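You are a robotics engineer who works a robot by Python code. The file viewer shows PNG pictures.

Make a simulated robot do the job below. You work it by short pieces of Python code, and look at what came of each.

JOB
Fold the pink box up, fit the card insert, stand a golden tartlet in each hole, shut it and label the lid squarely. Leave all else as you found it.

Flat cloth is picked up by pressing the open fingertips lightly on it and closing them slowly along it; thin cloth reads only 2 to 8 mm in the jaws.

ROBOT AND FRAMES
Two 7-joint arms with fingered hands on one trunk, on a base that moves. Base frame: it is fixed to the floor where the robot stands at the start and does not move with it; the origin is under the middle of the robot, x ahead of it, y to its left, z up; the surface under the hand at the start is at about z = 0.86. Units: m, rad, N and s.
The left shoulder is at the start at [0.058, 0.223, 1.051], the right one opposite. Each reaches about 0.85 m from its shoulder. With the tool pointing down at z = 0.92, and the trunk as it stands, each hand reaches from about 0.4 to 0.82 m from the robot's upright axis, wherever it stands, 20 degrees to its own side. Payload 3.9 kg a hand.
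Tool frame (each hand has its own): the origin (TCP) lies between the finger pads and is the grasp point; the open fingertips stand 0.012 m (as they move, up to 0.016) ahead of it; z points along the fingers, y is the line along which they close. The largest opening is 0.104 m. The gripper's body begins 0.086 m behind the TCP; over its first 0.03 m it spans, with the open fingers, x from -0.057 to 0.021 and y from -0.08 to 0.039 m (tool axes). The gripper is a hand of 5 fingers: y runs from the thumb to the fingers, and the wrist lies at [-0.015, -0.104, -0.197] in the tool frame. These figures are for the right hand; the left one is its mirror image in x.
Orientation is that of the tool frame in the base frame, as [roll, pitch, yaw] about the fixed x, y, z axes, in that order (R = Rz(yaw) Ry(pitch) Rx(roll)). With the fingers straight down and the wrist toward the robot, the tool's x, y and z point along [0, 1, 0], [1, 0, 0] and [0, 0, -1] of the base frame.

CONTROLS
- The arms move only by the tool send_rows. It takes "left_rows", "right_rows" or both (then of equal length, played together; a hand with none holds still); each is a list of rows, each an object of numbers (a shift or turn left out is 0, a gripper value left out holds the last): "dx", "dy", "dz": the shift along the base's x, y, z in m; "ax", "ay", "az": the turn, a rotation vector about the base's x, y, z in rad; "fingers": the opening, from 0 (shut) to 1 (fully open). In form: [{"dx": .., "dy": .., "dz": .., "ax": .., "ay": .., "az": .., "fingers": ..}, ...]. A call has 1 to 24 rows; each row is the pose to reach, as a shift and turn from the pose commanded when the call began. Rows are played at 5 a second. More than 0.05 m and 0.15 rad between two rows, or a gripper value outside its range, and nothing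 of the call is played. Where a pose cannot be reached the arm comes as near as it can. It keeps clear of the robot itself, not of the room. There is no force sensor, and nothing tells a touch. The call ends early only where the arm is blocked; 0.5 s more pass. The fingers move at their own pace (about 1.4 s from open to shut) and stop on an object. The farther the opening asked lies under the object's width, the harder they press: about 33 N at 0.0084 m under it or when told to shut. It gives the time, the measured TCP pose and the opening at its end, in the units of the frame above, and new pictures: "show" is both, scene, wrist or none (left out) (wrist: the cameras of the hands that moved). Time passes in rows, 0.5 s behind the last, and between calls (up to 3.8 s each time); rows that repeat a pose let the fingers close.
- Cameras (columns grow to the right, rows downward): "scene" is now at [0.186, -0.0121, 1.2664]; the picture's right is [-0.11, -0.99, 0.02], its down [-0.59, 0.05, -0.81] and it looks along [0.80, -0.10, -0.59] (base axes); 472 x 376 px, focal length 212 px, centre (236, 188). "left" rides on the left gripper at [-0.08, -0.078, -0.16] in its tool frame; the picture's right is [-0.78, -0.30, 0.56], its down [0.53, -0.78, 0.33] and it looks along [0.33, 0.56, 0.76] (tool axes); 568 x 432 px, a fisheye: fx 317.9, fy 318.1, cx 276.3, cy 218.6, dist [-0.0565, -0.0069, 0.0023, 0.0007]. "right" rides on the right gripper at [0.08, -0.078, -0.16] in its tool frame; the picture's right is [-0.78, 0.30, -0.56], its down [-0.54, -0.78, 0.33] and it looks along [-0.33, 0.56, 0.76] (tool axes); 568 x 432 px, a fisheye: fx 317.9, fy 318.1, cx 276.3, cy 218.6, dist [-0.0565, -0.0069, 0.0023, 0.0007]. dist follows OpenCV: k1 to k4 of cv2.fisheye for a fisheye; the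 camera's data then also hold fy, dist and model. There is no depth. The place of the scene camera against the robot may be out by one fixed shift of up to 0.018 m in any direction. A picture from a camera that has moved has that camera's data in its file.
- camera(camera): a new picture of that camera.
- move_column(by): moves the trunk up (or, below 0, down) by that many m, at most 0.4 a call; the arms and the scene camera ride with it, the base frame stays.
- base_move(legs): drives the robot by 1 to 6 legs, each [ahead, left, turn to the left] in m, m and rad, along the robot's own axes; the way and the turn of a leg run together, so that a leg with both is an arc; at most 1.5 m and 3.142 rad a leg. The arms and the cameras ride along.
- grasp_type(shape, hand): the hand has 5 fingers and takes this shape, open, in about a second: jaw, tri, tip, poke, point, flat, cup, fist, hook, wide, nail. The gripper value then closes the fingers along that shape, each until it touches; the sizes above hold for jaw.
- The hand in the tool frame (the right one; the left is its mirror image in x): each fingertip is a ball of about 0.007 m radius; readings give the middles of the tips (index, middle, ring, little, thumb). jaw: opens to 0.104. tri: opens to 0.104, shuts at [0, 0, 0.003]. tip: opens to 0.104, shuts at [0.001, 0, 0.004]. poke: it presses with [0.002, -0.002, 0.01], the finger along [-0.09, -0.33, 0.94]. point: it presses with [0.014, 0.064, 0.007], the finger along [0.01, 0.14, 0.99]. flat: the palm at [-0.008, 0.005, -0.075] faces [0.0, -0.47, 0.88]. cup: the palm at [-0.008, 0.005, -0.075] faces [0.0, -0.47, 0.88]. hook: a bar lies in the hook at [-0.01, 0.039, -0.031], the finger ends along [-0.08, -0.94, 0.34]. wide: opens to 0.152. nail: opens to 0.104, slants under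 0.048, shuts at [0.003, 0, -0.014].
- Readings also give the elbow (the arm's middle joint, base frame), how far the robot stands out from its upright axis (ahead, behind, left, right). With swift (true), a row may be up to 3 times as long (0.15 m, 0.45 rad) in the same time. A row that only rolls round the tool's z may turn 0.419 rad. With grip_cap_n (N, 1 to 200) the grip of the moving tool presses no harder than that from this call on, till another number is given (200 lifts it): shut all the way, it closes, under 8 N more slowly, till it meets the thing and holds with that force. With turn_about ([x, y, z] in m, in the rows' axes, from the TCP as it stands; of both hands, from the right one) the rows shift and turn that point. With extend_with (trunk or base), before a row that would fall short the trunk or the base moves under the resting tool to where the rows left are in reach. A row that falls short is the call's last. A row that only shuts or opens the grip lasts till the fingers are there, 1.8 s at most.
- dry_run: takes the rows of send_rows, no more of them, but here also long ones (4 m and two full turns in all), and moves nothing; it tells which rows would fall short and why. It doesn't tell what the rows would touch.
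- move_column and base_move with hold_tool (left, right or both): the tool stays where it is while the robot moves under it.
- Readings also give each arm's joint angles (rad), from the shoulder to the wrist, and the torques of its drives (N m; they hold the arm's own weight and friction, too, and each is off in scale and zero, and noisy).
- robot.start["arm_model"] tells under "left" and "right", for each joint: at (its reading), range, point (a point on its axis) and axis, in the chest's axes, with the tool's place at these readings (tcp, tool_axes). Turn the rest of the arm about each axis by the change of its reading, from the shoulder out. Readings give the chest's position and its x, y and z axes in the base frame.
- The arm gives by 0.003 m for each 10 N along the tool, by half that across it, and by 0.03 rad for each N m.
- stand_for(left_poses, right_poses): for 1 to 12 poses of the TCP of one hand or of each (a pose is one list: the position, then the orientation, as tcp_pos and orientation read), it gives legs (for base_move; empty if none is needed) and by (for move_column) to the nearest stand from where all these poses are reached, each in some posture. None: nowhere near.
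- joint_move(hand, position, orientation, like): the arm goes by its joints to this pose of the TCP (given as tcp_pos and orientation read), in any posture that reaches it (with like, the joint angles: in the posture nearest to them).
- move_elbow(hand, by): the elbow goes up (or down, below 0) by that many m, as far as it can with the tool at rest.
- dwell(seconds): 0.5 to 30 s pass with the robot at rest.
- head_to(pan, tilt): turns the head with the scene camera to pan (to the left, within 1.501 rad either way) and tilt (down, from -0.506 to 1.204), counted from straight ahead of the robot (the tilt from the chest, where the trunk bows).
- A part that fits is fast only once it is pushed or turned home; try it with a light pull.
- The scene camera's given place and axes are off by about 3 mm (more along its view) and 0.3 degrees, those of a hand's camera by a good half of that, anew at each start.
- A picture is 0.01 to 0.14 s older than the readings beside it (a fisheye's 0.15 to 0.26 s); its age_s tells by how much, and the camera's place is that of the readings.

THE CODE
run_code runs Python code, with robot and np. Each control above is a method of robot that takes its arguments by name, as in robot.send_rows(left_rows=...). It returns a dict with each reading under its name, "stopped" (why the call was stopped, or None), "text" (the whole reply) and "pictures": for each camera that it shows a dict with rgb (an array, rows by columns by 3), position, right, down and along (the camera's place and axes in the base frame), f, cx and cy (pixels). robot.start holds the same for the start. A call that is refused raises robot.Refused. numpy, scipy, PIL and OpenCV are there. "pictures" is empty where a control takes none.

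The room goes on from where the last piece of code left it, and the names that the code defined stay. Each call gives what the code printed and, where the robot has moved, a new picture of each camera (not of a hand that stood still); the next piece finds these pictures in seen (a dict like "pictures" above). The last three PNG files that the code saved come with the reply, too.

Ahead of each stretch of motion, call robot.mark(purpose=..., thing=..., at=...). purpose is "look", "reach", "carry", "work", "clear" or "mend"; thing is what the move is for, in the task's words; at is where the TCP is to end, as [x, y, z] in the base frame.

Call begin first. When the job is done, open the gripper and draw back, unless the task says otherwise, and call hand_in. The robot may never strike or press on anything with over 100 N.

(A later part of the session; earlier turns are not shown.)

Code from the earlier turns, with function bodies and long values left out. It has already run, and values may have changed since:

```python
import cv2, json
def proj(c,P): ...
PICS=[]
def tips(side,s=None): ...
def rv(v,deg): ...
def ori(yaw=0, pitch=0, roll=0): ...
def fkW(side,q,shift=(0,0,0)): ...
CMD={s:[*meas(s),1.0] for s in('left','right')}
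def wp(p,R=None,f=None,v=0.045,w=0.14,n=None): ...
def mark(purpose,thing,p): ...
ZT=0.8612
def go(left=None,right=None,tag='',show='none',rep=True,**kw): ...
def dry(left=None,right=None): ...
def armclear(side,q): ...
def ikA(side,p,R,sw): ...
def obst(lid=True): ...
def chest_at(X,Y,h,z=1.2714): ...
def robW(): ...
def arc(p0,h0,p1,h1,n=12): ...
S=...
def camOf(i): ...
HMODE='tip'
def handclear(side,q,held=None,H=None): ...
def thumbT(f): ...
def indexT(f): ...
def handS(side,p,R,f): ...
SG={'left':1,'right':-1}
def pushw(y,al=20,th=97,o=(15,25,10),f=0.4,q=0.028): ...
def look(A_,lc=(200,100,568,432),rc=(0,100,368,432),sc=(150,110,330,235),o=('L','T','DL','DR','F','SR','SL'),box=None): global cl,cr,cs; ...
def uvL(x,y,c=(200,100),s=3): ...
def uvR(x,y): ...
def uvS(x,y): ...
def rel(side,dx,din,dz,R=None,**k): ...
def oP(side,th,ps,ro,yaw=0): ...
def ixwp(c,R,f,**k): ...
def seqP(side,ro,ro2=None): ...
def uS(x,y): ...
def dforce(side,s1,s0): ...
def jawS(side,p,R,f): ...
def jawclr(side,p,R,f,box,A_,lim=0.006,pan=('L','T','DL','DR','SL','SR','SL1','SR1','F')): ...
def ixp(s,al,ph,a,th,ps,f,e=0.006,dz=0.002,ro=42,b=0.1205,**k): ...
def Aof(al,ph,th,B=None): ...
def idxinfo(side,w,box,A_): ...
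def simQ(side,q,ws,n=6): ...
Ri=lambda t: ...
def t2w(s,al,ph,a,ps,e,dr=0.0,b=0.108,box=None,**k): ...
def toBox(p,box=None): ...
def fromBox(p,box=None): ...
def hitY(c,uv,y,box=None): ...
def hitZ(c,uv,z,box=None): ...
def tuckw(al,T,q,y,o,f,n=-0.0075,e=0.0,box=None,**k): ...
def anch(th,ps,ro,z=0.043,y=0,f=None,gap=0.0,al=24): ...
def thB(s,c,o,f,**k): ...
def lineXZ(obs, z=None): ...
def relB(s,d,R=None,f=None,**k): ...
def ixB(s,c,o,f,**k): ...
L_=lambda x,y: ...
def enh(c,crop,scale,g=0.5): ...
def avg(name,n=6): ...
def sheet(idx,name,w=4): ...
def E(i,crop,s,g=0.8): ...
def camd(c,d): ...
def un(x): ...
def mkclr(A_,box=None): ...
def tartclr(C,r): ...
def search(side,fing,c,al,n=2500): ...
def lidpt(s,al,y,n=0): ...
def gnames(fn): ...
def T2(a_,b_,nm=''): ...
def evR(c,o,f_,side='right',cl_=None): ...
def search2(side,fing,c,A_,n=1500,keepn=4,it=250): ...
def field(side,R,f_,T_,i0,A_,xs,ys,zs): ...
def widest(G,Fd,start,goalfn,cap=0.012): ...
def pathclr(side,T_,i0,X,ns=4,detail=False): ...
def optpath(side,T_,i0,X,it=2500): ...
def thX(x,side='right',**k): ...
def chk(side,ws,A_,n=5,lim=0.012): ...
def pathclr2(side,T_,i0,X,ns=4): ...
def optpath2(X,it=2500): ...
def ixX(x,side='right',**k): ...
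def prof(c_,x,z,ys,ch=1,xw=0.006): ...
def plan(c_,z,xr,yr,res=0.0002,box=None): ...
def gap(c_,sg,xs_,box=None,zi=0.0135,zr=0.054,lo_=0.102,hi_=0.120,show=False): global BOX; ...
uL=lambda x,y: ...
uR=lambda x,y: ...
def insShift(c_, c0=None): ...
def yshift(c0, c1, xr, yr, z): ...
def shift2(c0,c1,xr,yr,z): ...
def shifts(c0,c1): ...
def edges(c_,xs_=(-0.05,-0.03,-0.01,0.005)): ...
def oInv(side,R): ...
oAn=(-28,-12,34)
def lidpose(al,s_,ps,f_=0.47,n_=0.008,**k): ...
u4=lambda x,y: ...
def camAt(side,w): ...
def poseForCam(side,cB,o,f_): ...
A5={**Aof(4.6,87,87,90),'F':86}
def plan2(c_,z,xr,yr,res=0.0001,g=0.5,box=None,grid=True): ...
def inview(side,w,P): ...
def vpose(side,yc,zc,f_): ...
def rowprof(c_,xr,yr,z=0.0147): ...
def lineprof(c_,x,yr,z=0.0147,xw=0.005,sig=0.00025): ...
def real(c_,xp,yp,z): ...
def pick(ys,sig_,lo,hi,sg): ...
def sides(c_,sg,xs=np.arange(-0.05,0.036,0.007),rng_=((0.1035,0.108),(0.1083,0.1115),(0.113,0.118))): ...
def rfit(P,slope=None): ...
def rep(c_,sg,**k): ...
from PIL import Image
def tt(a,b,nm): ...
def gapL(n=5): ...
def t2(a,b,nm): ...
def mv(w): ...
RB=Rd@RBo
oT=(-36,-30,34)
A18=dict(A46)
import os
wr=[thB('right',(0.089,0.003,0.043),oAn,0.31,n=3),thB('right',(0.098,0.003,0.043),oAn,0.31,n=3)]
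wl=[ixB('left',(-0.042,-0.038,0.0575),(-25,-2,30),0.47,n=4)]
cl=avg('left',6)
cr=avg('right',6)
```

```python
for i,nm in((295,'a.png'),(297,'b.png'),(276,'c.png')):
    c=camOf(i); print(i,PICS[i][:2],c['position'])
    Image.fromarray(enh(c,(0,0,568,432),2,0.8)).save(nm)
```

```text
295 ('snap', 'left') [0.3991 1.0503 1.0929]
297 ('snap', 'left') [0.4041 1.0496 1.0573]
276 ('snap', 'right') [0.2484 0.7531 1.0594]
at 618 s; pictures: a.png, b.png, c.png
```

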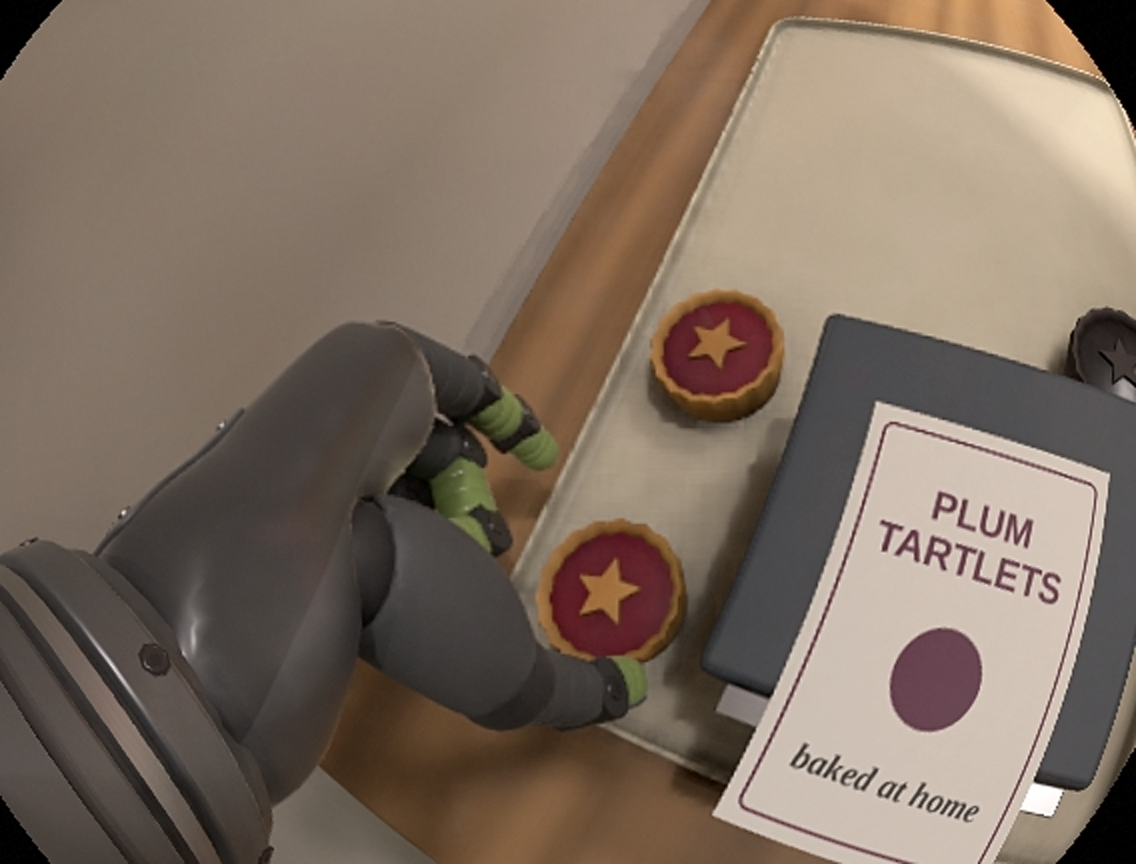

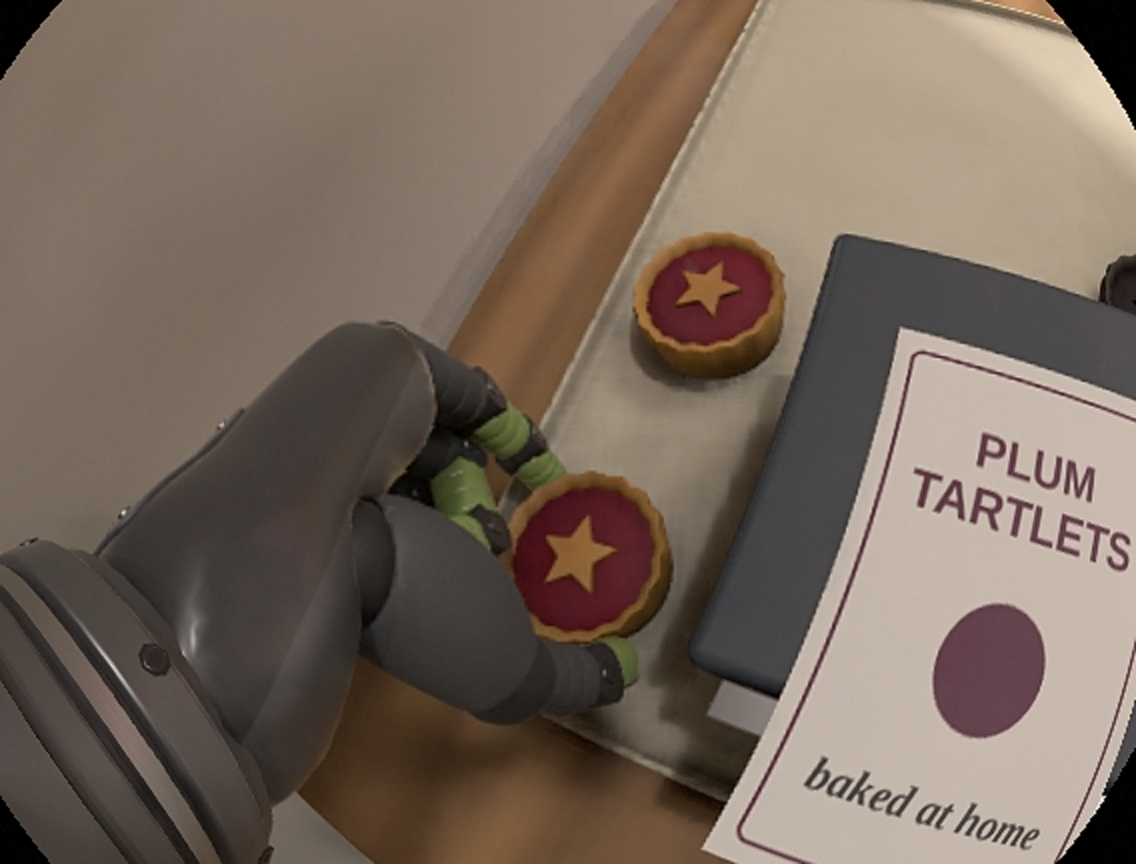

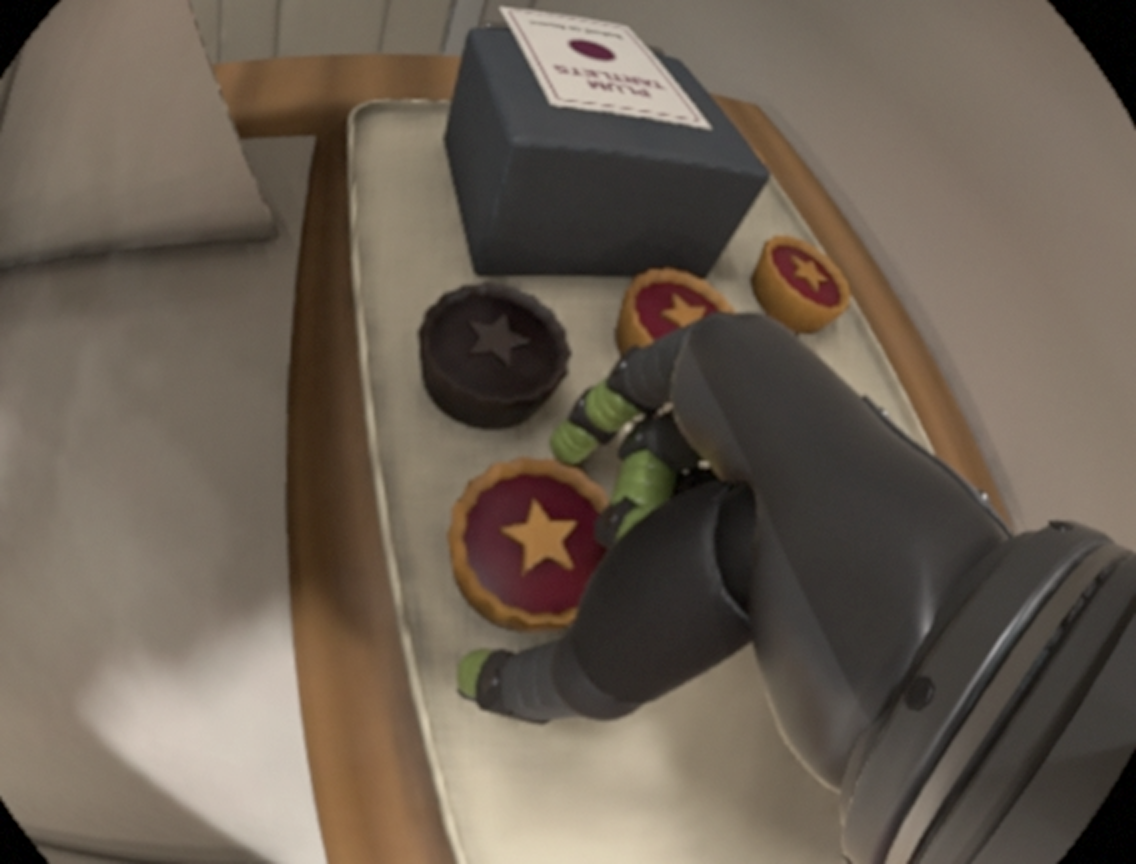

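```python
def RU(hd,pit,ro=0,up=True):
    h,p=np.radians([hd,pit]); z=np.array([np.cos(h)*np.cos(p),np.sin(h)*np.cos(p),-np.sin(p)]); u=np.array([np.cos(h)*np.sin(p),np.sin(h)*np.sin(p),np.cos(p)])
    y=-u if up else u; R=np.array([np.cross(y,z),y,z]).T
    return rv(z,ro)@R
def best(side,p,R,sws=range(-80,41,20)):
    o=[]
    for sw in sws:
        s_=ikA(side,p,R,sw)
        if s_: o.append((round(s_[0][0],2),sw,s_[0][1].round(2).tolist()))
    return o
pk=np.array([0.375,1.066,ZT+0.078]); pl=fromBox([-0.048,-0.02,0.088])
print('place, present stand')
for up in(True,False):
    for o in best('left',pl,RU(4.7,18,0,up)): print(up,o)
for st in[(-0.32,1.12,-64),(-0.32,1.25,-50),(-0.3,1.35,-50)]:
    CH=chest_at(*st); print(st)
    for up in(True,False):
        for o in best('left',pk,RU(-90,5,0,up),(-70,-50,-30,-10)): print(up,o)
CH=None
```

```text
place, present stand
True (0.18, -80, [0.4, -0.22, -0.86, 1.62, -0.33, -1.68, -2.27])
True (0.28, -60, [0.6, -0.09, -1.08, 1.62, -0.07, -1.73, -2.01])
True (0.3, -40, [0.83, 0.0, -1.32, 1.62, 0.21, -1.71, -1.75])
True (0.38, -20, [1.07, 0.03, -1.58, 1.62, 0.46, -1.63, -1.5])
True (0.4, 0, [1.31, -0.0, -1.83, 1.62, 0.69, -1.48, -1.28])
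True (0.31, 20, [1.54, -0.09, -2.07, 1.62, 0.89, -1.3, -1.09])
True (0.17, 40, [1.74, -0.23, -2.29, 1.62, 1.06, -1.08, -0.93])
False (0.35, -80, [0.18, -0.06, -1.02, 1.34, -1.86, -1.13, 1.83])
False (0.43, -60, [0.37, 0.03, -1.29, 1.34, -1.58, -1.35, 1.8])
False (0.43, -40, [0.58, 0.06, -1.58, 1.34, 1.83, 1.58, -1.31])
False (0.22, -20, [0.78, 0.02, -1.87, 1.34, 2.1, 1.78, -1.23])
False (0.05, 0, [0.97, -0.07, -2.15, 1.34, 2.42, 1.96, -1.08])
False (-0.07, 20, [1.13, -0.2, -2.41, 1.34, 2.77, 2.07, -0.87])
False (-0.1, 40, [1.25, -0.37, -2.65, 1.34, 0.03, -2.11, 2.53])
(-0.32, 1.12, -64)
True (0.37, -70, [-0.01, 0.58, 0.99, 1.32, -1.98, 1.63, -1.31])
True (0.59, -50, [-0.21, 0.71, 0.83, 1.32, -1.72, 1.42, -1.24])
True (0.74, -30, [-0.41, 0.86, 0.69, 1.32, 1.69, -1.2, 1.9])
True (0.53, -10, [-0.62, 1.03, 0.57, 1.32, 2.0, -0.98, 1.83])
(-0.32, 1.25, -50)
True (0.65, -70, [0.5, 0.53, 0.23, 1.08, -2.06, 1.35, -1.16])
True (0.83, -50, [0.48, 0.7, -0.06, 1.08, -1.78, 1.18, -1.09])
True (1.01, -30, [0.54, 0.86, -0.4, 1.08, -1.49, 0.99, -1.08])
True (1.05, -10, [0.71, 1.0, -0.84, 1.08, -1.16, 0.81, -1.13])
(-0.3, 1.35, -50)
True (0.8, -70, [0.65, 0.43, 0.02, 0.97, 1.03, -1.21, 2.09])
True (0.94, -50, [0.68, 0.59, -0.3, 0.97, -1.83, 1.05, -0.98])
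True (0.94, -30, [0.77, 0.72, -0.67, 0.97, -1.54, 0.88, -0.96])
True (0.94, -10, [0.94, 0.82, -1.1, 0.97, -1.21, 0.72, -1.0])
at 618 s; pictures: none, as the robot has not moved
```

```python
ids=[i for i,p in enumerate(PICS) if p[1]=='scene']
o=[]
for i in ids:
    c=camOf(i); a=c['along']; hd=np.degrees(np.arctan2(a[1],a[0]))
    uv=proj(c,np.array([0.1,1.45,0.6]))
    if np.dot(np.array([0.1,1.45,0.6])-c['position'],a)>0.1 and 20<uv[0]<450 and 20<uv[1]<360: o.append((i,PICS[i][0],np.round(c['position'][:2],2).tolist(),round(hd)))
print(o)
```

```text
[(230, 'toSN', [-0.27, 0.72], 41), (231, 'snap', [-0.27, 0.72], 41), (234, 'head', [-0.24, 0.66], -6), (235, 'snap', [-0.24, 0.66], -6), (237, 'snap', [-0.24, 0.66], -6), (274, 'toS3', [-0.24, 0.65], -1), (282, 'toF4', [-0.25, 0.64], 27), (292, 'headL', [-0.36, 0.73], 106), (293, 'toF6', [-0.25, 1.2], 25), (298, 'toPL', [-0.39, 0.29], 81), (305, 'toF5', [-0.26, 1.15], 18), (306, 'toF5b', [-0.22, 1.15], 17), (310, 'toPL2', [-0.4, 0.36], 86)]
at 618 s; pictures: none, as the robot has not moved
```

```python
for i,nm in((230,'a.png'),(293,'b.png'),(298,'c.png')):
    c=camOf(i); im=enh(c,(0,0,472,376),2,0.8).copy()
    for X in np.arange(-0.8,0.61,0.2):
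        for Y in np.arange(1.0,1.91,0.2):
            P=np.array([X,Y,0.0])
            if (P-c['position'])@c['along']>0.1:
                uv=(proj(c,P)+0.5)*2; cv2.circle(im,tuple(int(v) for v in uv),2,(0,90,255),-1)
                if abs(X)<1e-6 or abs(Y-1.4)<1e-6: cv2.putText(im,'%.1f,%.1f'%(X,Y),tuple(int(v) for v in uv),0,0.35,(0,0,255),1)
    Image.fromarray(im).save(nm)
```

```text
at 618 s; pictures: a.png, b.png, c.png
```

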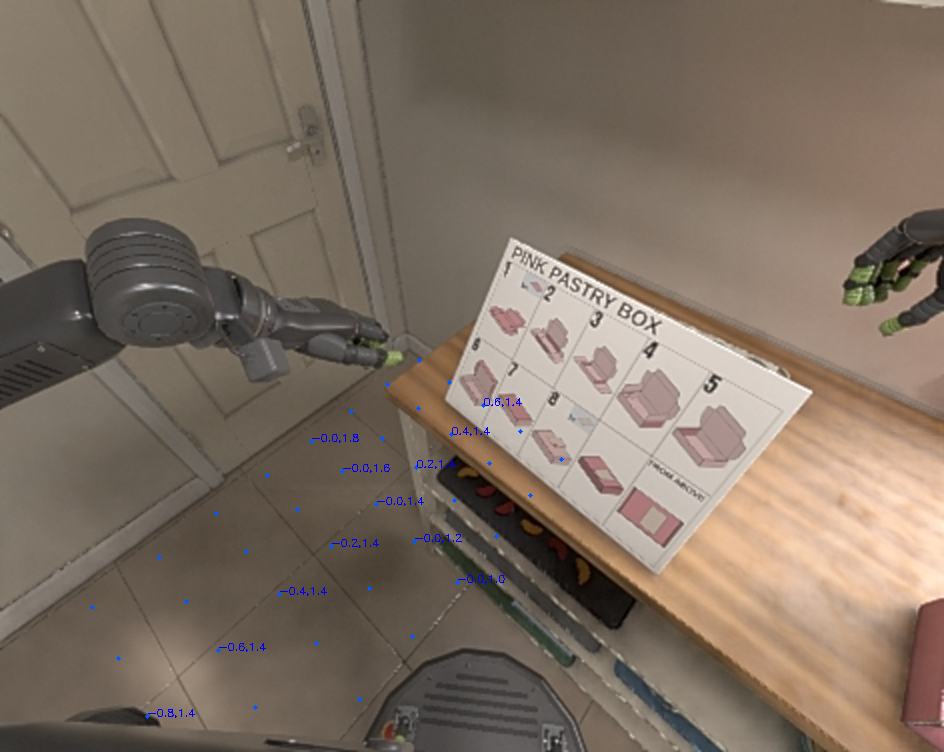

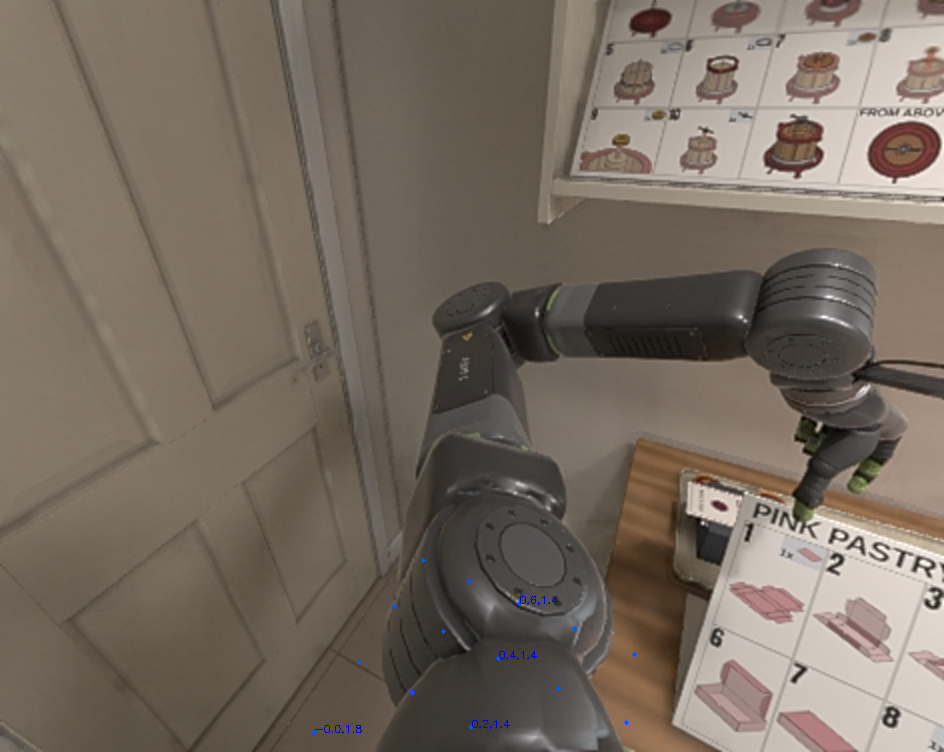

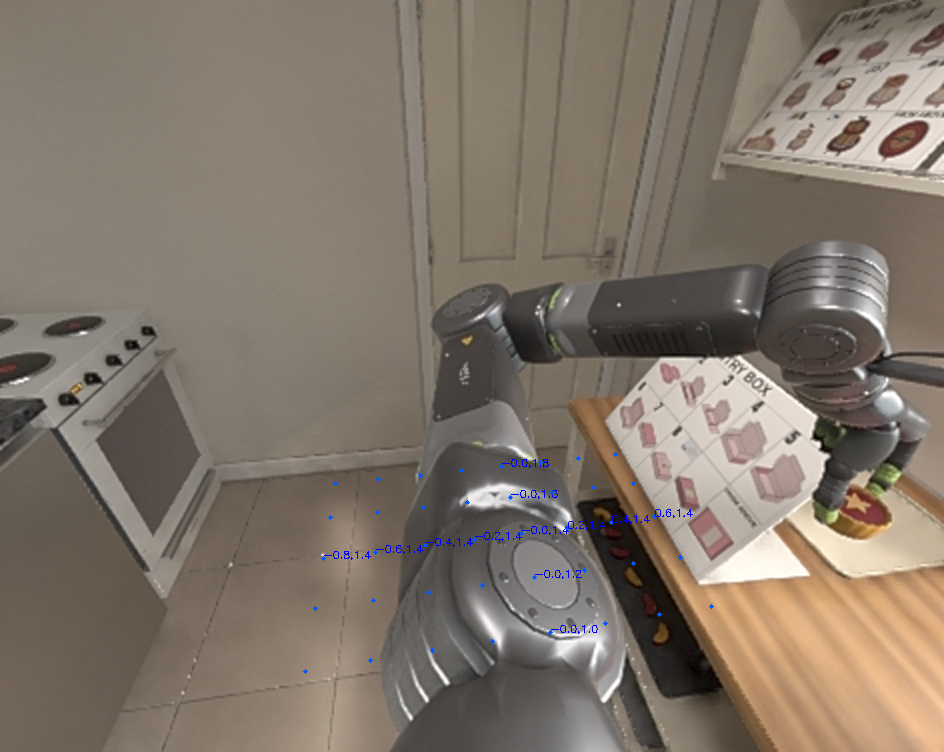

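```python
OB=obst(False)
def solP(side,p,R,sw,sgn=1):
    s_=[x for x in ikA(side,p,R,sw) if x[1][5]*sgn>0 and abs(x[1][1])<2.6]
    return s_[0] if s_ else None
for st in[(-0.33,1.25,-55),(-0.33,1.3,-50),(-0.33,1.3,-60),(-0.31,1.35,-45),(-0.3,1.35,-60),(-0.25,1.42,-50),(-0.2,1.45,-50)]:
    CH=chest_at(*st)
    for sw in(-40,-15):
        s_=solP('left',pk,RU(-90,3),sw)
        if s_:
            c,pts=armclear('left',s_[1]); print(st,sw,round(s_[0],2),s_[1].round(2),c,'elbow',pts[3].round(2))
CH=None
print(robW(), HMODE)
```

```text
(-0.33, 1.25, -55) -40 0.92 [ 0.35  0.83 -0.04  1.1  -1.6   1.09 -1.12] {'card': 0.153, 'cab': 0.234, 'wall': 0.124} elbow [0.11 1.43 1.07]
(-0.33, 1.25, -55) -15 1.07 [ 0.45  1.04 -0.5   1.1  -1.2   0.85 -1.17] {'card': 0.153, 'cab': 0.234, 'wall': 0.124} elbow [0.14 1.45 1.12]
(-0.33, 1.3, -50) -40 0.87 [ 0.68  0.72 -0.39  0.9  -1.58  1.02 -1.13] {'card': 0.153, 'cab': 0.234, 'wall': 0.124} elbow [0.12 1.44 1.09]
(-0.33, 1.3, -50) -15 0.87 [ 0.83  0.86 -0.9   0.9  -1.16  0.82 -1.18] {'card': 0.153, 'cab': 0.234, 'wall': 0.124} elbow [0.14 1.45 1.13]
(-0.33, 1.3, -60) -40 0.97 [ 0.33  0.83 -0.01  1.11 -1.63  1.04 -1.06] {'card': 0.153, 'cab': 0.234, 'wall': 0.124} elbow [0.12 1.45 1.07]
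(-0.33, 1.3, -60) -15 1.07 [ 0.41  1.05 -0.46  1.11 -1.23  0.8  -1.1 ] {'card': 0.153, 'cab': 0.234, 'wall': 0.124} elbow [0.15 1.47 1.12]
(-0.31, 1.35, -45) -40 0.71 [ 0.87  0.54 -0.62  0.75 -1.57  0.95 -1.12] {'card': 0.153, 'cab': 0.234, 'wall': 0.124} elbow [0.13 1.45 1.1 ]
(-0.31, 1.35, -45) -15 0.71 [ 1.01  0.64 -1.1   0.75 -1.14  0.78 -1.17] {'card': 0.153, 'cab': 0.234, 'wall': 0.124} elbow [0.15 1.46 1.13]
(-0.3, 1.35, -60) -40 1.04 [ 0.38  0.79 -0.13  1.18 -1.71  0.96 -0.92] {'card': 0.153, 'cab': 0.234, 'wall': 0.124} elbow [0.15 1.48 1.06]
(-0.3, 1.35, -60) -15 1.14 [ 0.52  1.01 -0.61  1.18 -1.34  0.71 -0.94] {'card': 0.153, 'cab': 0.234, 'wall': 0.124} elbow [0.19 1.5  1.12]
(-0.25, 1.42, -50) -40 0.97 [ 0.75  0.56 -0.6   1.03 -1.77  0.85 -0.8 ] {'card': 0.153, 'cab': 0.234, 'wall': 0.124} elbow [0.19 1.5  1.08]
(-0.25, 1.42, -50) -15 0.99 [ 0.94  0.7  -1.1   1.03 -1.4   0.62 -0.79] {'card': 0.153, 'cab': 0.234, 'wall': 0.124} elbow [0.22 1.52 1.12]
(-0.2, 1.45, -50) -40 0.93 [ 0.72  0.53 -0.66  1.16 -1.92  0.8  -0.59] {'card': 0.153, 'cab': 0.234, 'wall': 0.124} elbow [0.23 1.53 1.07]
(-0.2, 1.45, -50) -15 1.07 [ 0.94  0.67 -1.15  1.16 -1.62  0.56 -0.51] {'card': 0.153, 'cab': 0.234, 'wall': 0.124} elbow [0.26 1.54 1.12]
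(array([-0.3837,  0.2582]), 1.0303062783714148) tip
at 618 s; pictures: none, as the robot has not moved
```

```python
def relp(st,a,l,z): return np.r_[np.array(st[:2])+(rv([0,0,1],st[2])@[a,l,0])[:2],z]
LAB=np.array([[x,0.0,z] for x in(-0.039,0,0.039) for z in(-0.012,0.045,0.104)])
def simb(qs,st0,st1):
    global CH
    res={}
    for p,h in arc(np.array(st0[:2]),st0[2],np.array(st1[:2]),st1[2],n=20):
        CH=chest_at(p[0],p[1],h)
        for side,q in qs.items():
            for nm,c in(('arm',armclear(side,q)[0]),('hand',handclear(side,q,LAB if side=='left' else None))):
                for k,v in c.items(): res[side[0]+nm+k]=min(res.get(side[0]+nm+k,9),v)
        res['Xmin']=min(res.get('Xmin',9),round(p[0],3))
    CH=None; return {k:v for k,v in res.items() if v<0.2}
ST0=(*robW()[0],robW()[1])
for SF in[(-0.33,1.33,-60),(-0.33,1.38,-60)]:
  for car in[(0.45,0.2,1.08),(0.48,0.12,1.05),(0.42,0.15,1.06),(0.45,0.3,1.2)]:
    CH=chest_at(*SF); s_=solP('left',relp(SF,*car),RU(SF[2]-30,3),-35); CH=None
    if s_: print(SF,car,round(s_[0],2),s_[1].round(2),relp(SF,*car).round(2),simb({'left':s_[1]},ST0,SF))
print('place')
for st in[(-0.384,0.258,1),(-0.45,0.1,10),(-0.45,0.0,20),(-0.5,0.0,10),(-0.42,-0.05,25),(-0.5,0.1,0),(-0.4,-0.1,30)]:
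    CH=chest_at(*st)
    for sw in(-40,-15):
        s_=solP('left',pl,RU(4.7,17),sw); s2=solP('left',pl,RU(4.7,17),sw,-1)
        if s_: print(st,sw,round(s_[0],2),s_[1].round(2))
CH=None
```

```text
(-0.33, 1.33, -60) (0.45, 0.2, 1.08) 0.17 [ 0.23  0.89 -0.27  2.34 -2.32  1.19  0.29] [0.07 1.04 1.08] {'larmcard': 0.108, 'lhandcard': 0.047, 'Xmin': np.float64(-0.504)}
(-0.33, 1.33, -60) (0.48, 0.12, 1.05) 0.29 [ 0.51  0.75 -0.71  2.22 -2.57  1.18  0.5 ] [0.01 0.97 1.05] {'larmcard': 0.095, 'lhandcard': 0.071, 'Xmin': np.float64(-0.504)}
(-0.33, 1.33, -60) (0.42, 0.15, 1.06) 0.08 [ 0.26  0.84 -0.49  2.44 -2.55  1.22  0.48] [0.01 1.04 1.06] {'larmcard': 0.143, 'lhandcard': 0.089, 'Xmin': np.float64(-0.504)}
(-0.33, 1.33, -60) (0.45, 0.3, 1.2) 0.28 [ 0.28  1.12  0.15  2.23 -1.78  1.32  0.11] [0.15 1.09 1.2 ] {'larmcard': 0.134, 'larmcab': 0.11, 'lhandcard': 0.06, 'Xmin': np.float64(-0.504)}
(-0.33, 1.38, -60) (0.45, 0.2, 1.08) 0.17 [ 0.23  0.89 -0.27  2.34 -2.32  1.19  0.29] [0.07 1.09 1.08] {'larmcard': 0.135, 'lhandcard': 0.049, 'Xmin': np.float64(-0.511)}
(-0.33, 1.38, -60) (0.48, 0.12, 1.05) 0.29 [ 0.51  0.75 -0.71  2.22 -2.57  1.18  0.5 ] [0.01 1.02 1.05] {'larmcard': 0.123, 'lhandcard': 0.071, 'Xmin': np.float64(-0.511)}
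(-0.33, 1.38, -60) (0.42, 0.15, 1.06) 0.08 [ 0.26  0.84 -0.49  2.44 -2.55  1.22  0.48] [0.01 1.09 1.06] {'larmcard': 0.17, 'lhandcard': 0.091, 'Xmin': np.float64(-0.511)}
(-0.33, 1.38, -60) (0.45, 0.3, 1.2) 0.28 [ 0.28  1.12  0.15  2.23 -1.78  1.32  0.11] [0.15 1.14 1.2 ] {'larmcard': 0.158, 'larmcab': 0.127, 'lhandcard': 0.061, 'Xmin': np.float64(-0.511)}
place
(-0.384, 0.258, 1) -40 -0.09 [ 0.83 -0.   -1.33  1.63 -2.95  1.71  1.39]
(-0.384, 0.258, 1) -15 0.23 [ 1.13  0.03 -1.64  1.63 -2.64  1.6   1.7 ]
(-0.45, 0.1, 10) -40 -0.0 [ 0.8   0.21 -1.13  1.64 -2.86  1.48  1.04]
(-0.45, 0.1, 10) -15 0.24 [ 1.11  0.29 -1.52  1.64 -2.63  1.35  1.35]
(-0.45, 0.0, 20) -40 0.1 [ 0.81  0.25 -1.07  1.58 -2.76  1.33  0.8 ]
(-0.45, 0.0, 20) -15 0.31 [ 1.11  0.34 -1.47  1.58 -2.56  1.18  1.09]
(-0.5, 0.0, 10) -40 0.1 [ 0.8   0.34 -0.95  1.52 -2.76  1.32  0.8 ]
(-0.5, 0.0, 10) -15 0.32 [ 1.09  0.45 -1.39  1.52 -2.55  1.17  1.09]
(-0.42, -0.05, 25) -40 0.15 [ 0.78  0.31 -1.04  1.64 -2.71  1.3   0.69]
(-0.42, -0.05, 25) -15 0.33 [ 1.09  0.41 -1.46  1.64 -2.53  1.14  1.  ]
(-0.5, 0.1, 0) -40 0.01 [ 0.79  0.32 -1.    1.59 -2.86  1.45  1.02]
(-0.5, 0.1, 0) -15 0.25 [ 1.09  0.43 -1.43  1.59 -2.62  1.33  1.32]
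(-0.4, -0.1, 30) -40 0.22 [ 0.78  0.33 -1.    1.62 -2.64  1.25  0.56]
(-0.4, -0.1, 30) -15 0.39 [ 1.08  0.44 -1.43  1.62 -2.47  1.07  0.86]
at 618 s; pictures: none, as the robot has not moved
```

```python
def chain(side,q,f):
    p,R,pts,axs=fkW(side,q); sx=-1 if side=='left' else 1
    L=lambda a,b,n:np.linspace(a,b,n)
    cam=p+R@np.array([0.08*sx,-0.078,-0.17]); C1,r1=handS(side,p,R,f)
    C=np.vstack([L(pts[3],pts[5],8),L(cam,pts[5],4),C1]); r=np.r_[0.068,0.06,[0.05]*5,0.056,0.03,0.015,0.015,0.04,r1]
    return C,r
def aa(ql,fl,qr,fr_):
    a,ra=chain('left',ql,fl); b,rb=chain('right',qr,fr_)
    return round(float((np.linalg.norm(a[:,None]-b[None],axis=2)-ra[:,None]-rb[None]).min()),3)
SPL=(-0.41,-0.06,25); CH=chest_at(*SPL)
qLp=solP('left',pl,RU(4.7,17),-15)[1]; print(qLp.round(2), armclear('left',qLp)[0], armclear('left',qLp)[1][[3,5]].round(2))
res=[]
for th in(-45,-60,-75,-90):
  for ro in(0,15,30):
    for pi_ in(0,-15):
        R_=RB@ori(-th,pi_,ro) if False else RB@ori(-th,pi_,ro)
        w=ixwp(fromBox([0.043,-0.02,0.063]),R_,0.47)
        s_=solP('right',w['p'],w['R'],-25,-1)
        if not s_: continue
        cam=toBox(w['p']+w['R']@[0.08,-0.078,-0.16]); thb=toBox(w['p']+w['R']@thumbT(0.47))
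        print(th,ro,pi_,round(s_[0],2),s_[1].round(2),'clr',aa(qLp,0,s_[1],0.47),'cam',cam.round(2),'thumb',thb.round(3))
CH=None
print(SG, oP('right',-28,0,34,0).round(2), ori(28,0,34).round(2))
```

```text
[ 1.08  0.45 -1.45  1.68 -2.54  1.14  0.99] {'card': 0.391, 'cab': 0.499, 'wall': 0.575} [[-0.3   0.37  1.13]
 [-0.08  0.17  1.11]]
-45 0 0 0.63 [ 1.11  0.23 -1.22  1.13  0.79 -0.98  0.46] clr 0.023 cam [-0.09 -0.04  0.23] thumb [-0.002 -0.065  0.064]
-45 0 -15 0.44 [ 1.24  0.04 -1.21  0.74  1.01 -1.17  0.23] clr 0.04 cam [-0.06 -0.01  0.25] thumb [-0.    -0.063  0.08 ]
-45 15 0 0.68 [ 1.1   0.28 -1.18  1.04  1.13 -0.86  0.31] clr 0.047 cam [-0.06 -0.07  0.24] thumb [-0.002 -0.065  0.064]
-45 15 -15 0.46 [ 1.25  0.06 -1.19  0.58  1.35 -1.1   0.03] clr 0.049 cam [-0.02 -0.04  0.26] thumb [ 0.003 -0.066  0.08 ]
-45 30 0 0.69 [ 1.08  0.29 -1.15  0.89  1.54 -0.79  0.05] clr 0.051 cam [-0.03 -0.11  0.25] thumb [-0.001 -0.065  0.064]
-60 0 0 0.64 [ 1.12  0.24 -1.19  1.03  1.06 -0.91  0.02] clr 0.038 cam [-0.08 -0.07  0.23] thumb [ 0.011 -0.075  0.064]
-60 0 -15 0.42 [ 1.26  0.02 -1.2   0.63  1.15 -1.14 -0.14] clr 0.056 cam [-0.06 -0.03  0.25] thumb [ 0.013 -0.073  0.08 ]
-60 15 0 0.62 [ 1.15  0.22 -1.17  0.81  1.46 -0.91 -0.23] clr 0.064 cam [-0.04 -0.1   0.24] thumb [ 0.012 -0.075  0.064]
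-60 30 0 0.34 [ 1.2   0.09 -1.16  0.38  1.89 -1.03 -0.56] clr 0.067 cam [-0.   -0.12  0.25] thumb [ 0.012 -0.075  0.064]
-75 0 0 0.6 [ 1.16  0.2  -1.18  0.85  1.36 -0.93 -0.48] clr 0.066 cam [-0.06 -0.1   0.23] thumb [ 0.027 -0.081  0.064]
-75 0 -15 0.34 [ 1.3  -0.06 -1.19  0.4   1.31 -1.14 -0.58] clr 0.071 cam [-0.05 -0.06  0.25] thumb [ 0.027 -0.079  0.08 ]
-75 15 0 0.24 [ 1.26  0.01 -1.17  0.27  1.77 -1.09 -0.85] clr 0.075 cam [-0.02 -0.12  0.24] thumb [ 0.027 -0.081  0.064]
-90 0 0 0.46 [ 1.24  0.08 -1.17  0.5   1.63 -1.05 -1.01] clr 0.065 cam [-0.04 -0.13  0.23] thumb [ 0.043 -0.083  0.064]
{'left': 1, 'right': -1} [[-0.39  0.88 -0.26]
 [ 0.73  0.47  0.49]
 [ 0.56  0.   -0.83]] [[-0.39  0.88 -0.26]
 [ 0.73  0.47  0.49]
 [ 0.56  0.   -0.83]]
at 618 s; pictures: none, as the robot has not moved
```

```python
qL=np.array(S['left_joint angles']); qR=np.array(S['right_joint angles'])
pL,RL_,_=CMD['left']; pR,RR_,_=CMD['right']
RRp=ori(ST0[2]+27,-5,15)
wl=[wp(pL+[0,0,0.02],RL_,0.47,n=1),wp(pL+[-0.01,0.05,0.13],RL_,0.3,n=5)]
wr=[wp(pR+[0.008,0,0.012],RR_,0.31,n=1),wp(pR+[0.005,-0.03,0.075],RR_,0.4,n=2),wp(relp(ST0,0.50,-0.17,1.03),RRp,0.47,n=4)]
print(chk('right',wr,{**A5,'L':90,'T':90}),chk('left',wl,{**A5,'L':90,'T':90}))
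qL1=simQ('left',qL,wl); qR1=simQ('right',qR,wr); print(qL1,qR1)
for car,hd in(((0.46,0.15,1.22),-30),((0.48,0.2,1.22),-30),((0.5,0.22,1.22),-30)):
  for sw in(-35,-20):
    pC=relp(ST0,*car); RC=RU(ST0[2]+hd,3); s_=solP('left',pC,RC,sw); qC=s_[1]
    d=[];zs=[];cd=[];dv=[]
    for t in np.linspace(0,1,11):
        q=qL1[0]+(qC-qL1[0])*t; d.append(aa(q,0.3,qR1[0],0.47)); p_=fkW('left',q)[0]; zs.append(p_[2]); cd.append(min(armclear('left',q)[0]['card'],handclear('left',q)['card'])); dv.append(np.linalg.norm(p_-(wl[-1]['p']+(pC-wl[-1]['p'])*t)))
    print(car,sw,round(s_[0],2),qC.round(2),'aa',min(d),'zmin',round(min(zs),3),'card',min(cd),'dev',round(max(dv),3),simb({'left':qC,'right':qR1[0]},ST0,(-0.33,1.33,-56)))
```

```text
{'th-L': (4.4, 0, 0.2), 'th-B': (4.4, 0, 0.2)} {'idx-L': (-0.6, 0, 0.2), 'th-F': (9.2, 0, 0.2)}
(array([ 0.9527,  0.566 , -1.0272,  1.9842,  0.9281, -1.1196,  1.009 ]), {'m': 0.53, 'q6': 0.89, 'card': 0.207, 'dq': 0.05, 'sw': [-33, -30]}) (array([ 1.1268,  0.8518, -1.1048,  1.6873,  1.373 , -1.1146,  0.3375]), {'m': 0.59, 'q6': 0.78, 'card': 0.43, 'dq': 0.19, 'sw': [-37, -33, -17]})
(0.46, 0.15, 1.22) -35 0.17 [ 0.92  0.84 -0.55  2.34 -2.1   1.51  0.59] aa 0.119 zmin 1.051 card 0.217 dev 0.236 {'larmcard': 0.184, 'lhandcard': 0.122, 'Xmin': np.float64(-0.494)}
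(0.46, 0.15, 1.22) -20 0.17 [ 1.18  1.02 -0.88  2.34 -2.04  1.3   0.71] aa 0.124 zmin 1.051 card 0.217 dev 0.212 {'larmcard': 0.184, 'lhandcard': 0.122, 'Xmin': np.float64(-0.494)}
(0.48, 0.2, 1.22) -35 0.26 [ 0.83  0.95 -0.42  2.25 -2.    1.42  0.42] aa 0.126 zmin 1.051 card 0.187 dev 0.225 {'larmcard': 0.151, 'larmcab': 0.161, 'lhandcard': 0.089, 'lhandcab': 0.197, 'Xmin': np.float64(-0.494)}
(0.48, 0.2, 1.22) -20 0.26 [ 1.08  1.14 -0.77  2.25 -1.93  1.19  0.52] aa 0.13 zmin 1.051 card 0.187 dev 0.2 {'larmcard': 0.151, 'larmcab': 0.161, 'lhandcard': 0.089, 'lhandcab': 0.197, 'Xmin': np.float64(-0.494)}
(0.5, 0.22, 1.22) -35 0.35 [ 0.82  0.97 -0.41  2.16 -1.97  1.38  0.33] aa 0.129 zmin 1.051 card 0.16 dev 0.22 {'larmcard': 0.133, 'larmcab': 0.134, 'lhandcard': 0.072, 'lhandcab': 0.182, 'Xmin': np.float64(-0.494)}
(0.5, 0.22, 1.22) -20 0.35 [ 1.08  1.16 -0.77  2.16 -1.89  1.16  0.42] aa 0.13 zmin 1.051 card 0.16 dev 0.195 {'larmcard': 0.133, 'larmcab': 0.134, 'lhandcard': 0.072, 'lhandcab': 0.182, 'Xmin': np.float64(-0.494)}
at 618 s; pictures: none, as the robot has not moved
```

```python
print(dry(left=wl,right=wr))
mark('clear','lid of the pink box',wl[-1]['p'])
go(left=wl,right=wr,tag='offLid')
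cl=avg('left',5); cr=avg('right',5); cs=avg('scene',4)
Image.fromarray(enh(cl,(0,0,568,432),2,0.8)).save('a.png')
Image.fromarray(enh(cr,(0,0,568,432),2,0.8)).save('b.png')
Image.fromarray(enh(cs,(190,160,330,245),7,0.9)).save('c.png')
```

```text
left every row is in reach
right every row is in reach
True
offLid rows 8 t 621.3
left tcp [0.0449 0.243  1.0502] meas-cmd mm [-4.  -2.8 -1. ] rot deg [ 0.2 -0.1  0. ] w 0.0268 q [0.949, 0.562, -1.028, 2.009, 0.909, -1.134, 1.03] elbow [-0.14  0.65  1.12]
   tips [[0.0653, 0.2333, 1.048], [0.0505, 0.2727, 1.0875], [0.0535, 0.2923, 1.0859], [0.058, 0.3036, 1.0871], [0.0232, 0.249, 1.0471]]
right tcp [0.1195 0.0955 1.0266] meas-cmd mm [ 0.3 -1.7 -3.4] rot deg [ 0.1  0.2 -0.2] w 0.0486 q [1.127, 0.864, -1.112, 1.696, 1.377, -1.105, 0.342] elbow [-0.16 -0.2   1.18]
   tips [[0.1455, 0.1117, 1.0201], [0.1287, 0.0764, 1.0706], [0.1357, 0.0605, 1.0731], [0.1417, 0.0489, 1.0769], [0.091, 0.0799, 1.0264]]
at 621 s; pictures: scene, right, left, a.png, b.png, c.png
```

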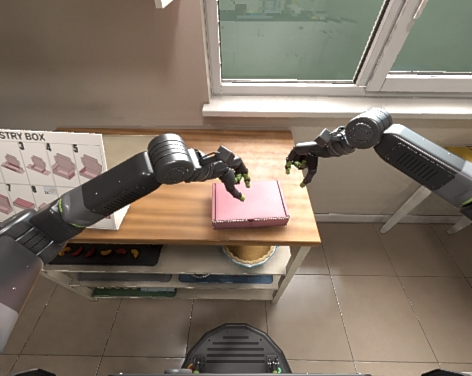

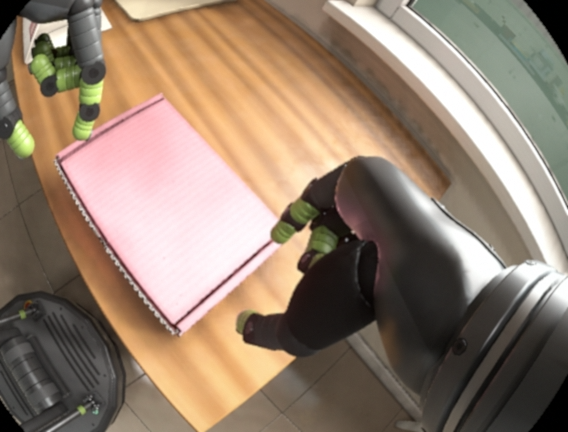

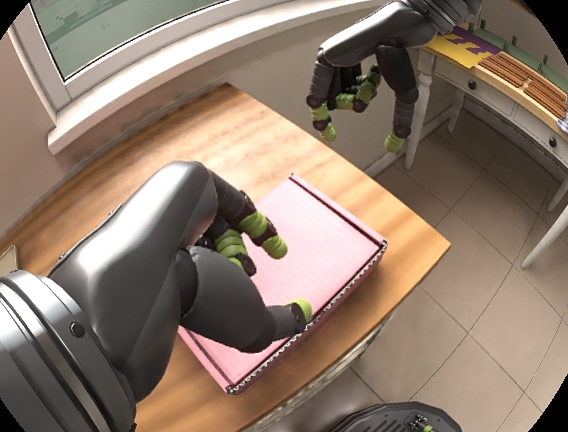

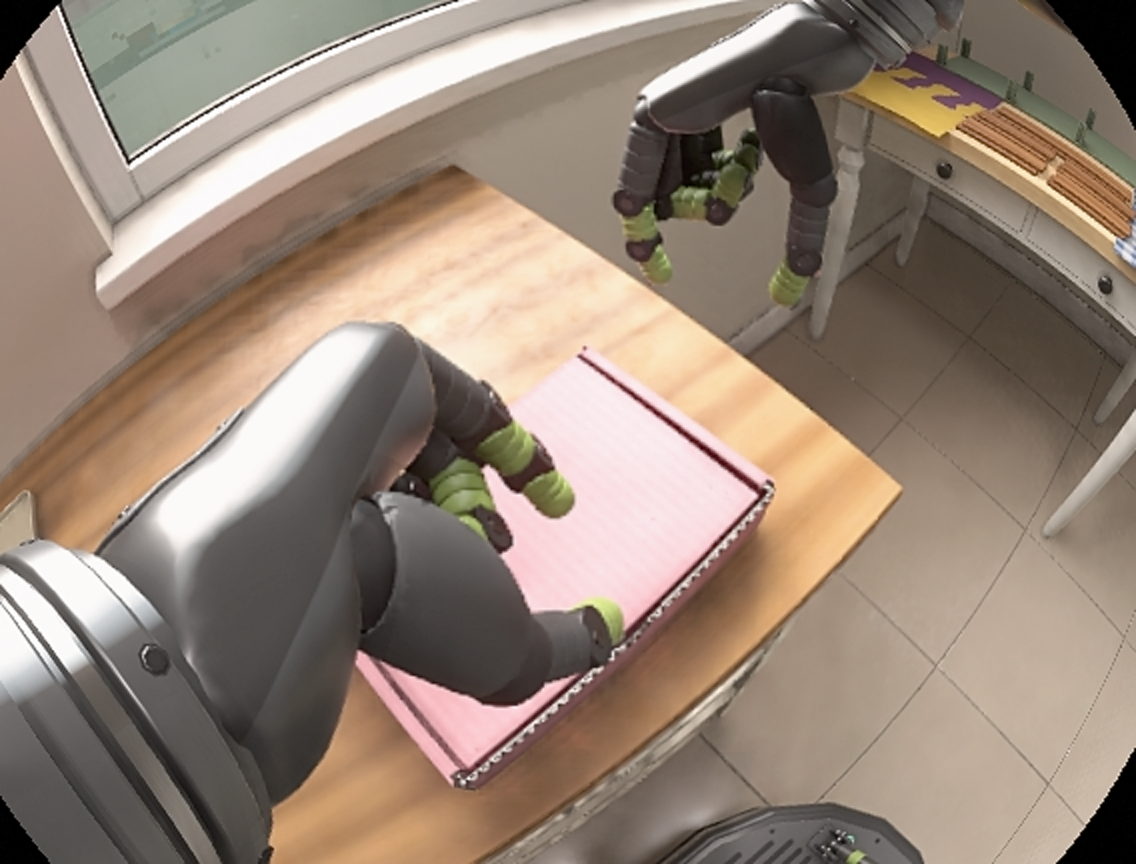

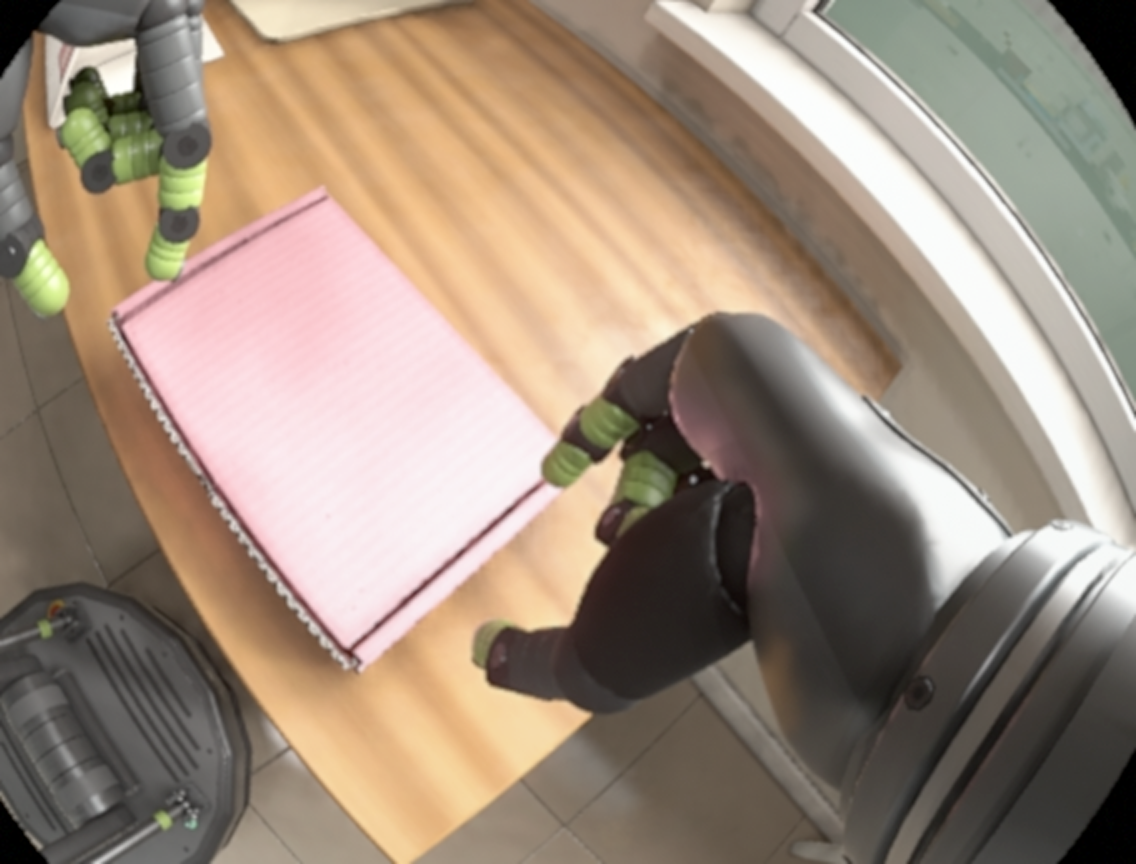

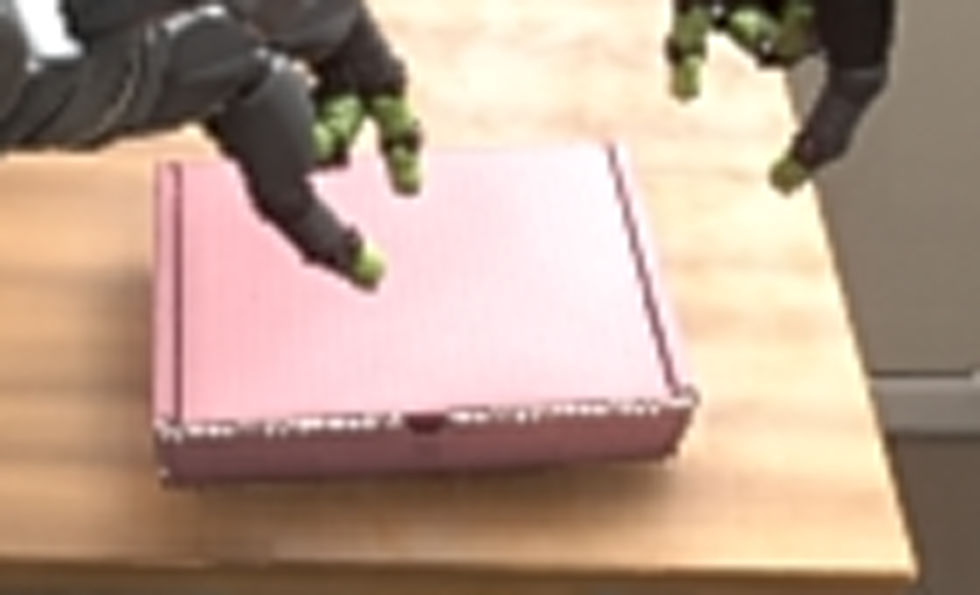

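```python
cLs,cRs=avg('left',8),avg('right',8)
ims=[plan(c_,0.054,(-0.095,0.095),(-0.135,0.135),0.00025) for c_ in(cLs,cRs)]
for im in ims:
    for x in(-0.08,0,0.08): cv2.line(im,(0,int((0.095-x)/0.00025)),(30,int((0.095-x)/0.00025)),(0,0,255),1)
Image.fromarray(((ims[0]/255.)**1.8*255).astype(np.uint8)).save('a.png'); Image.fromarray(((ims[1]/255.)**1.8*255).astype(np.uint8)).save('b.png')
print(toBox(cLs['position']),toBox(cRs['position']))
```

```text
[-0.1508  0.0668  0.3639] [-0.0922 -0.1252  0.3456]
at 621 s; pictures: a.png, b.png
```

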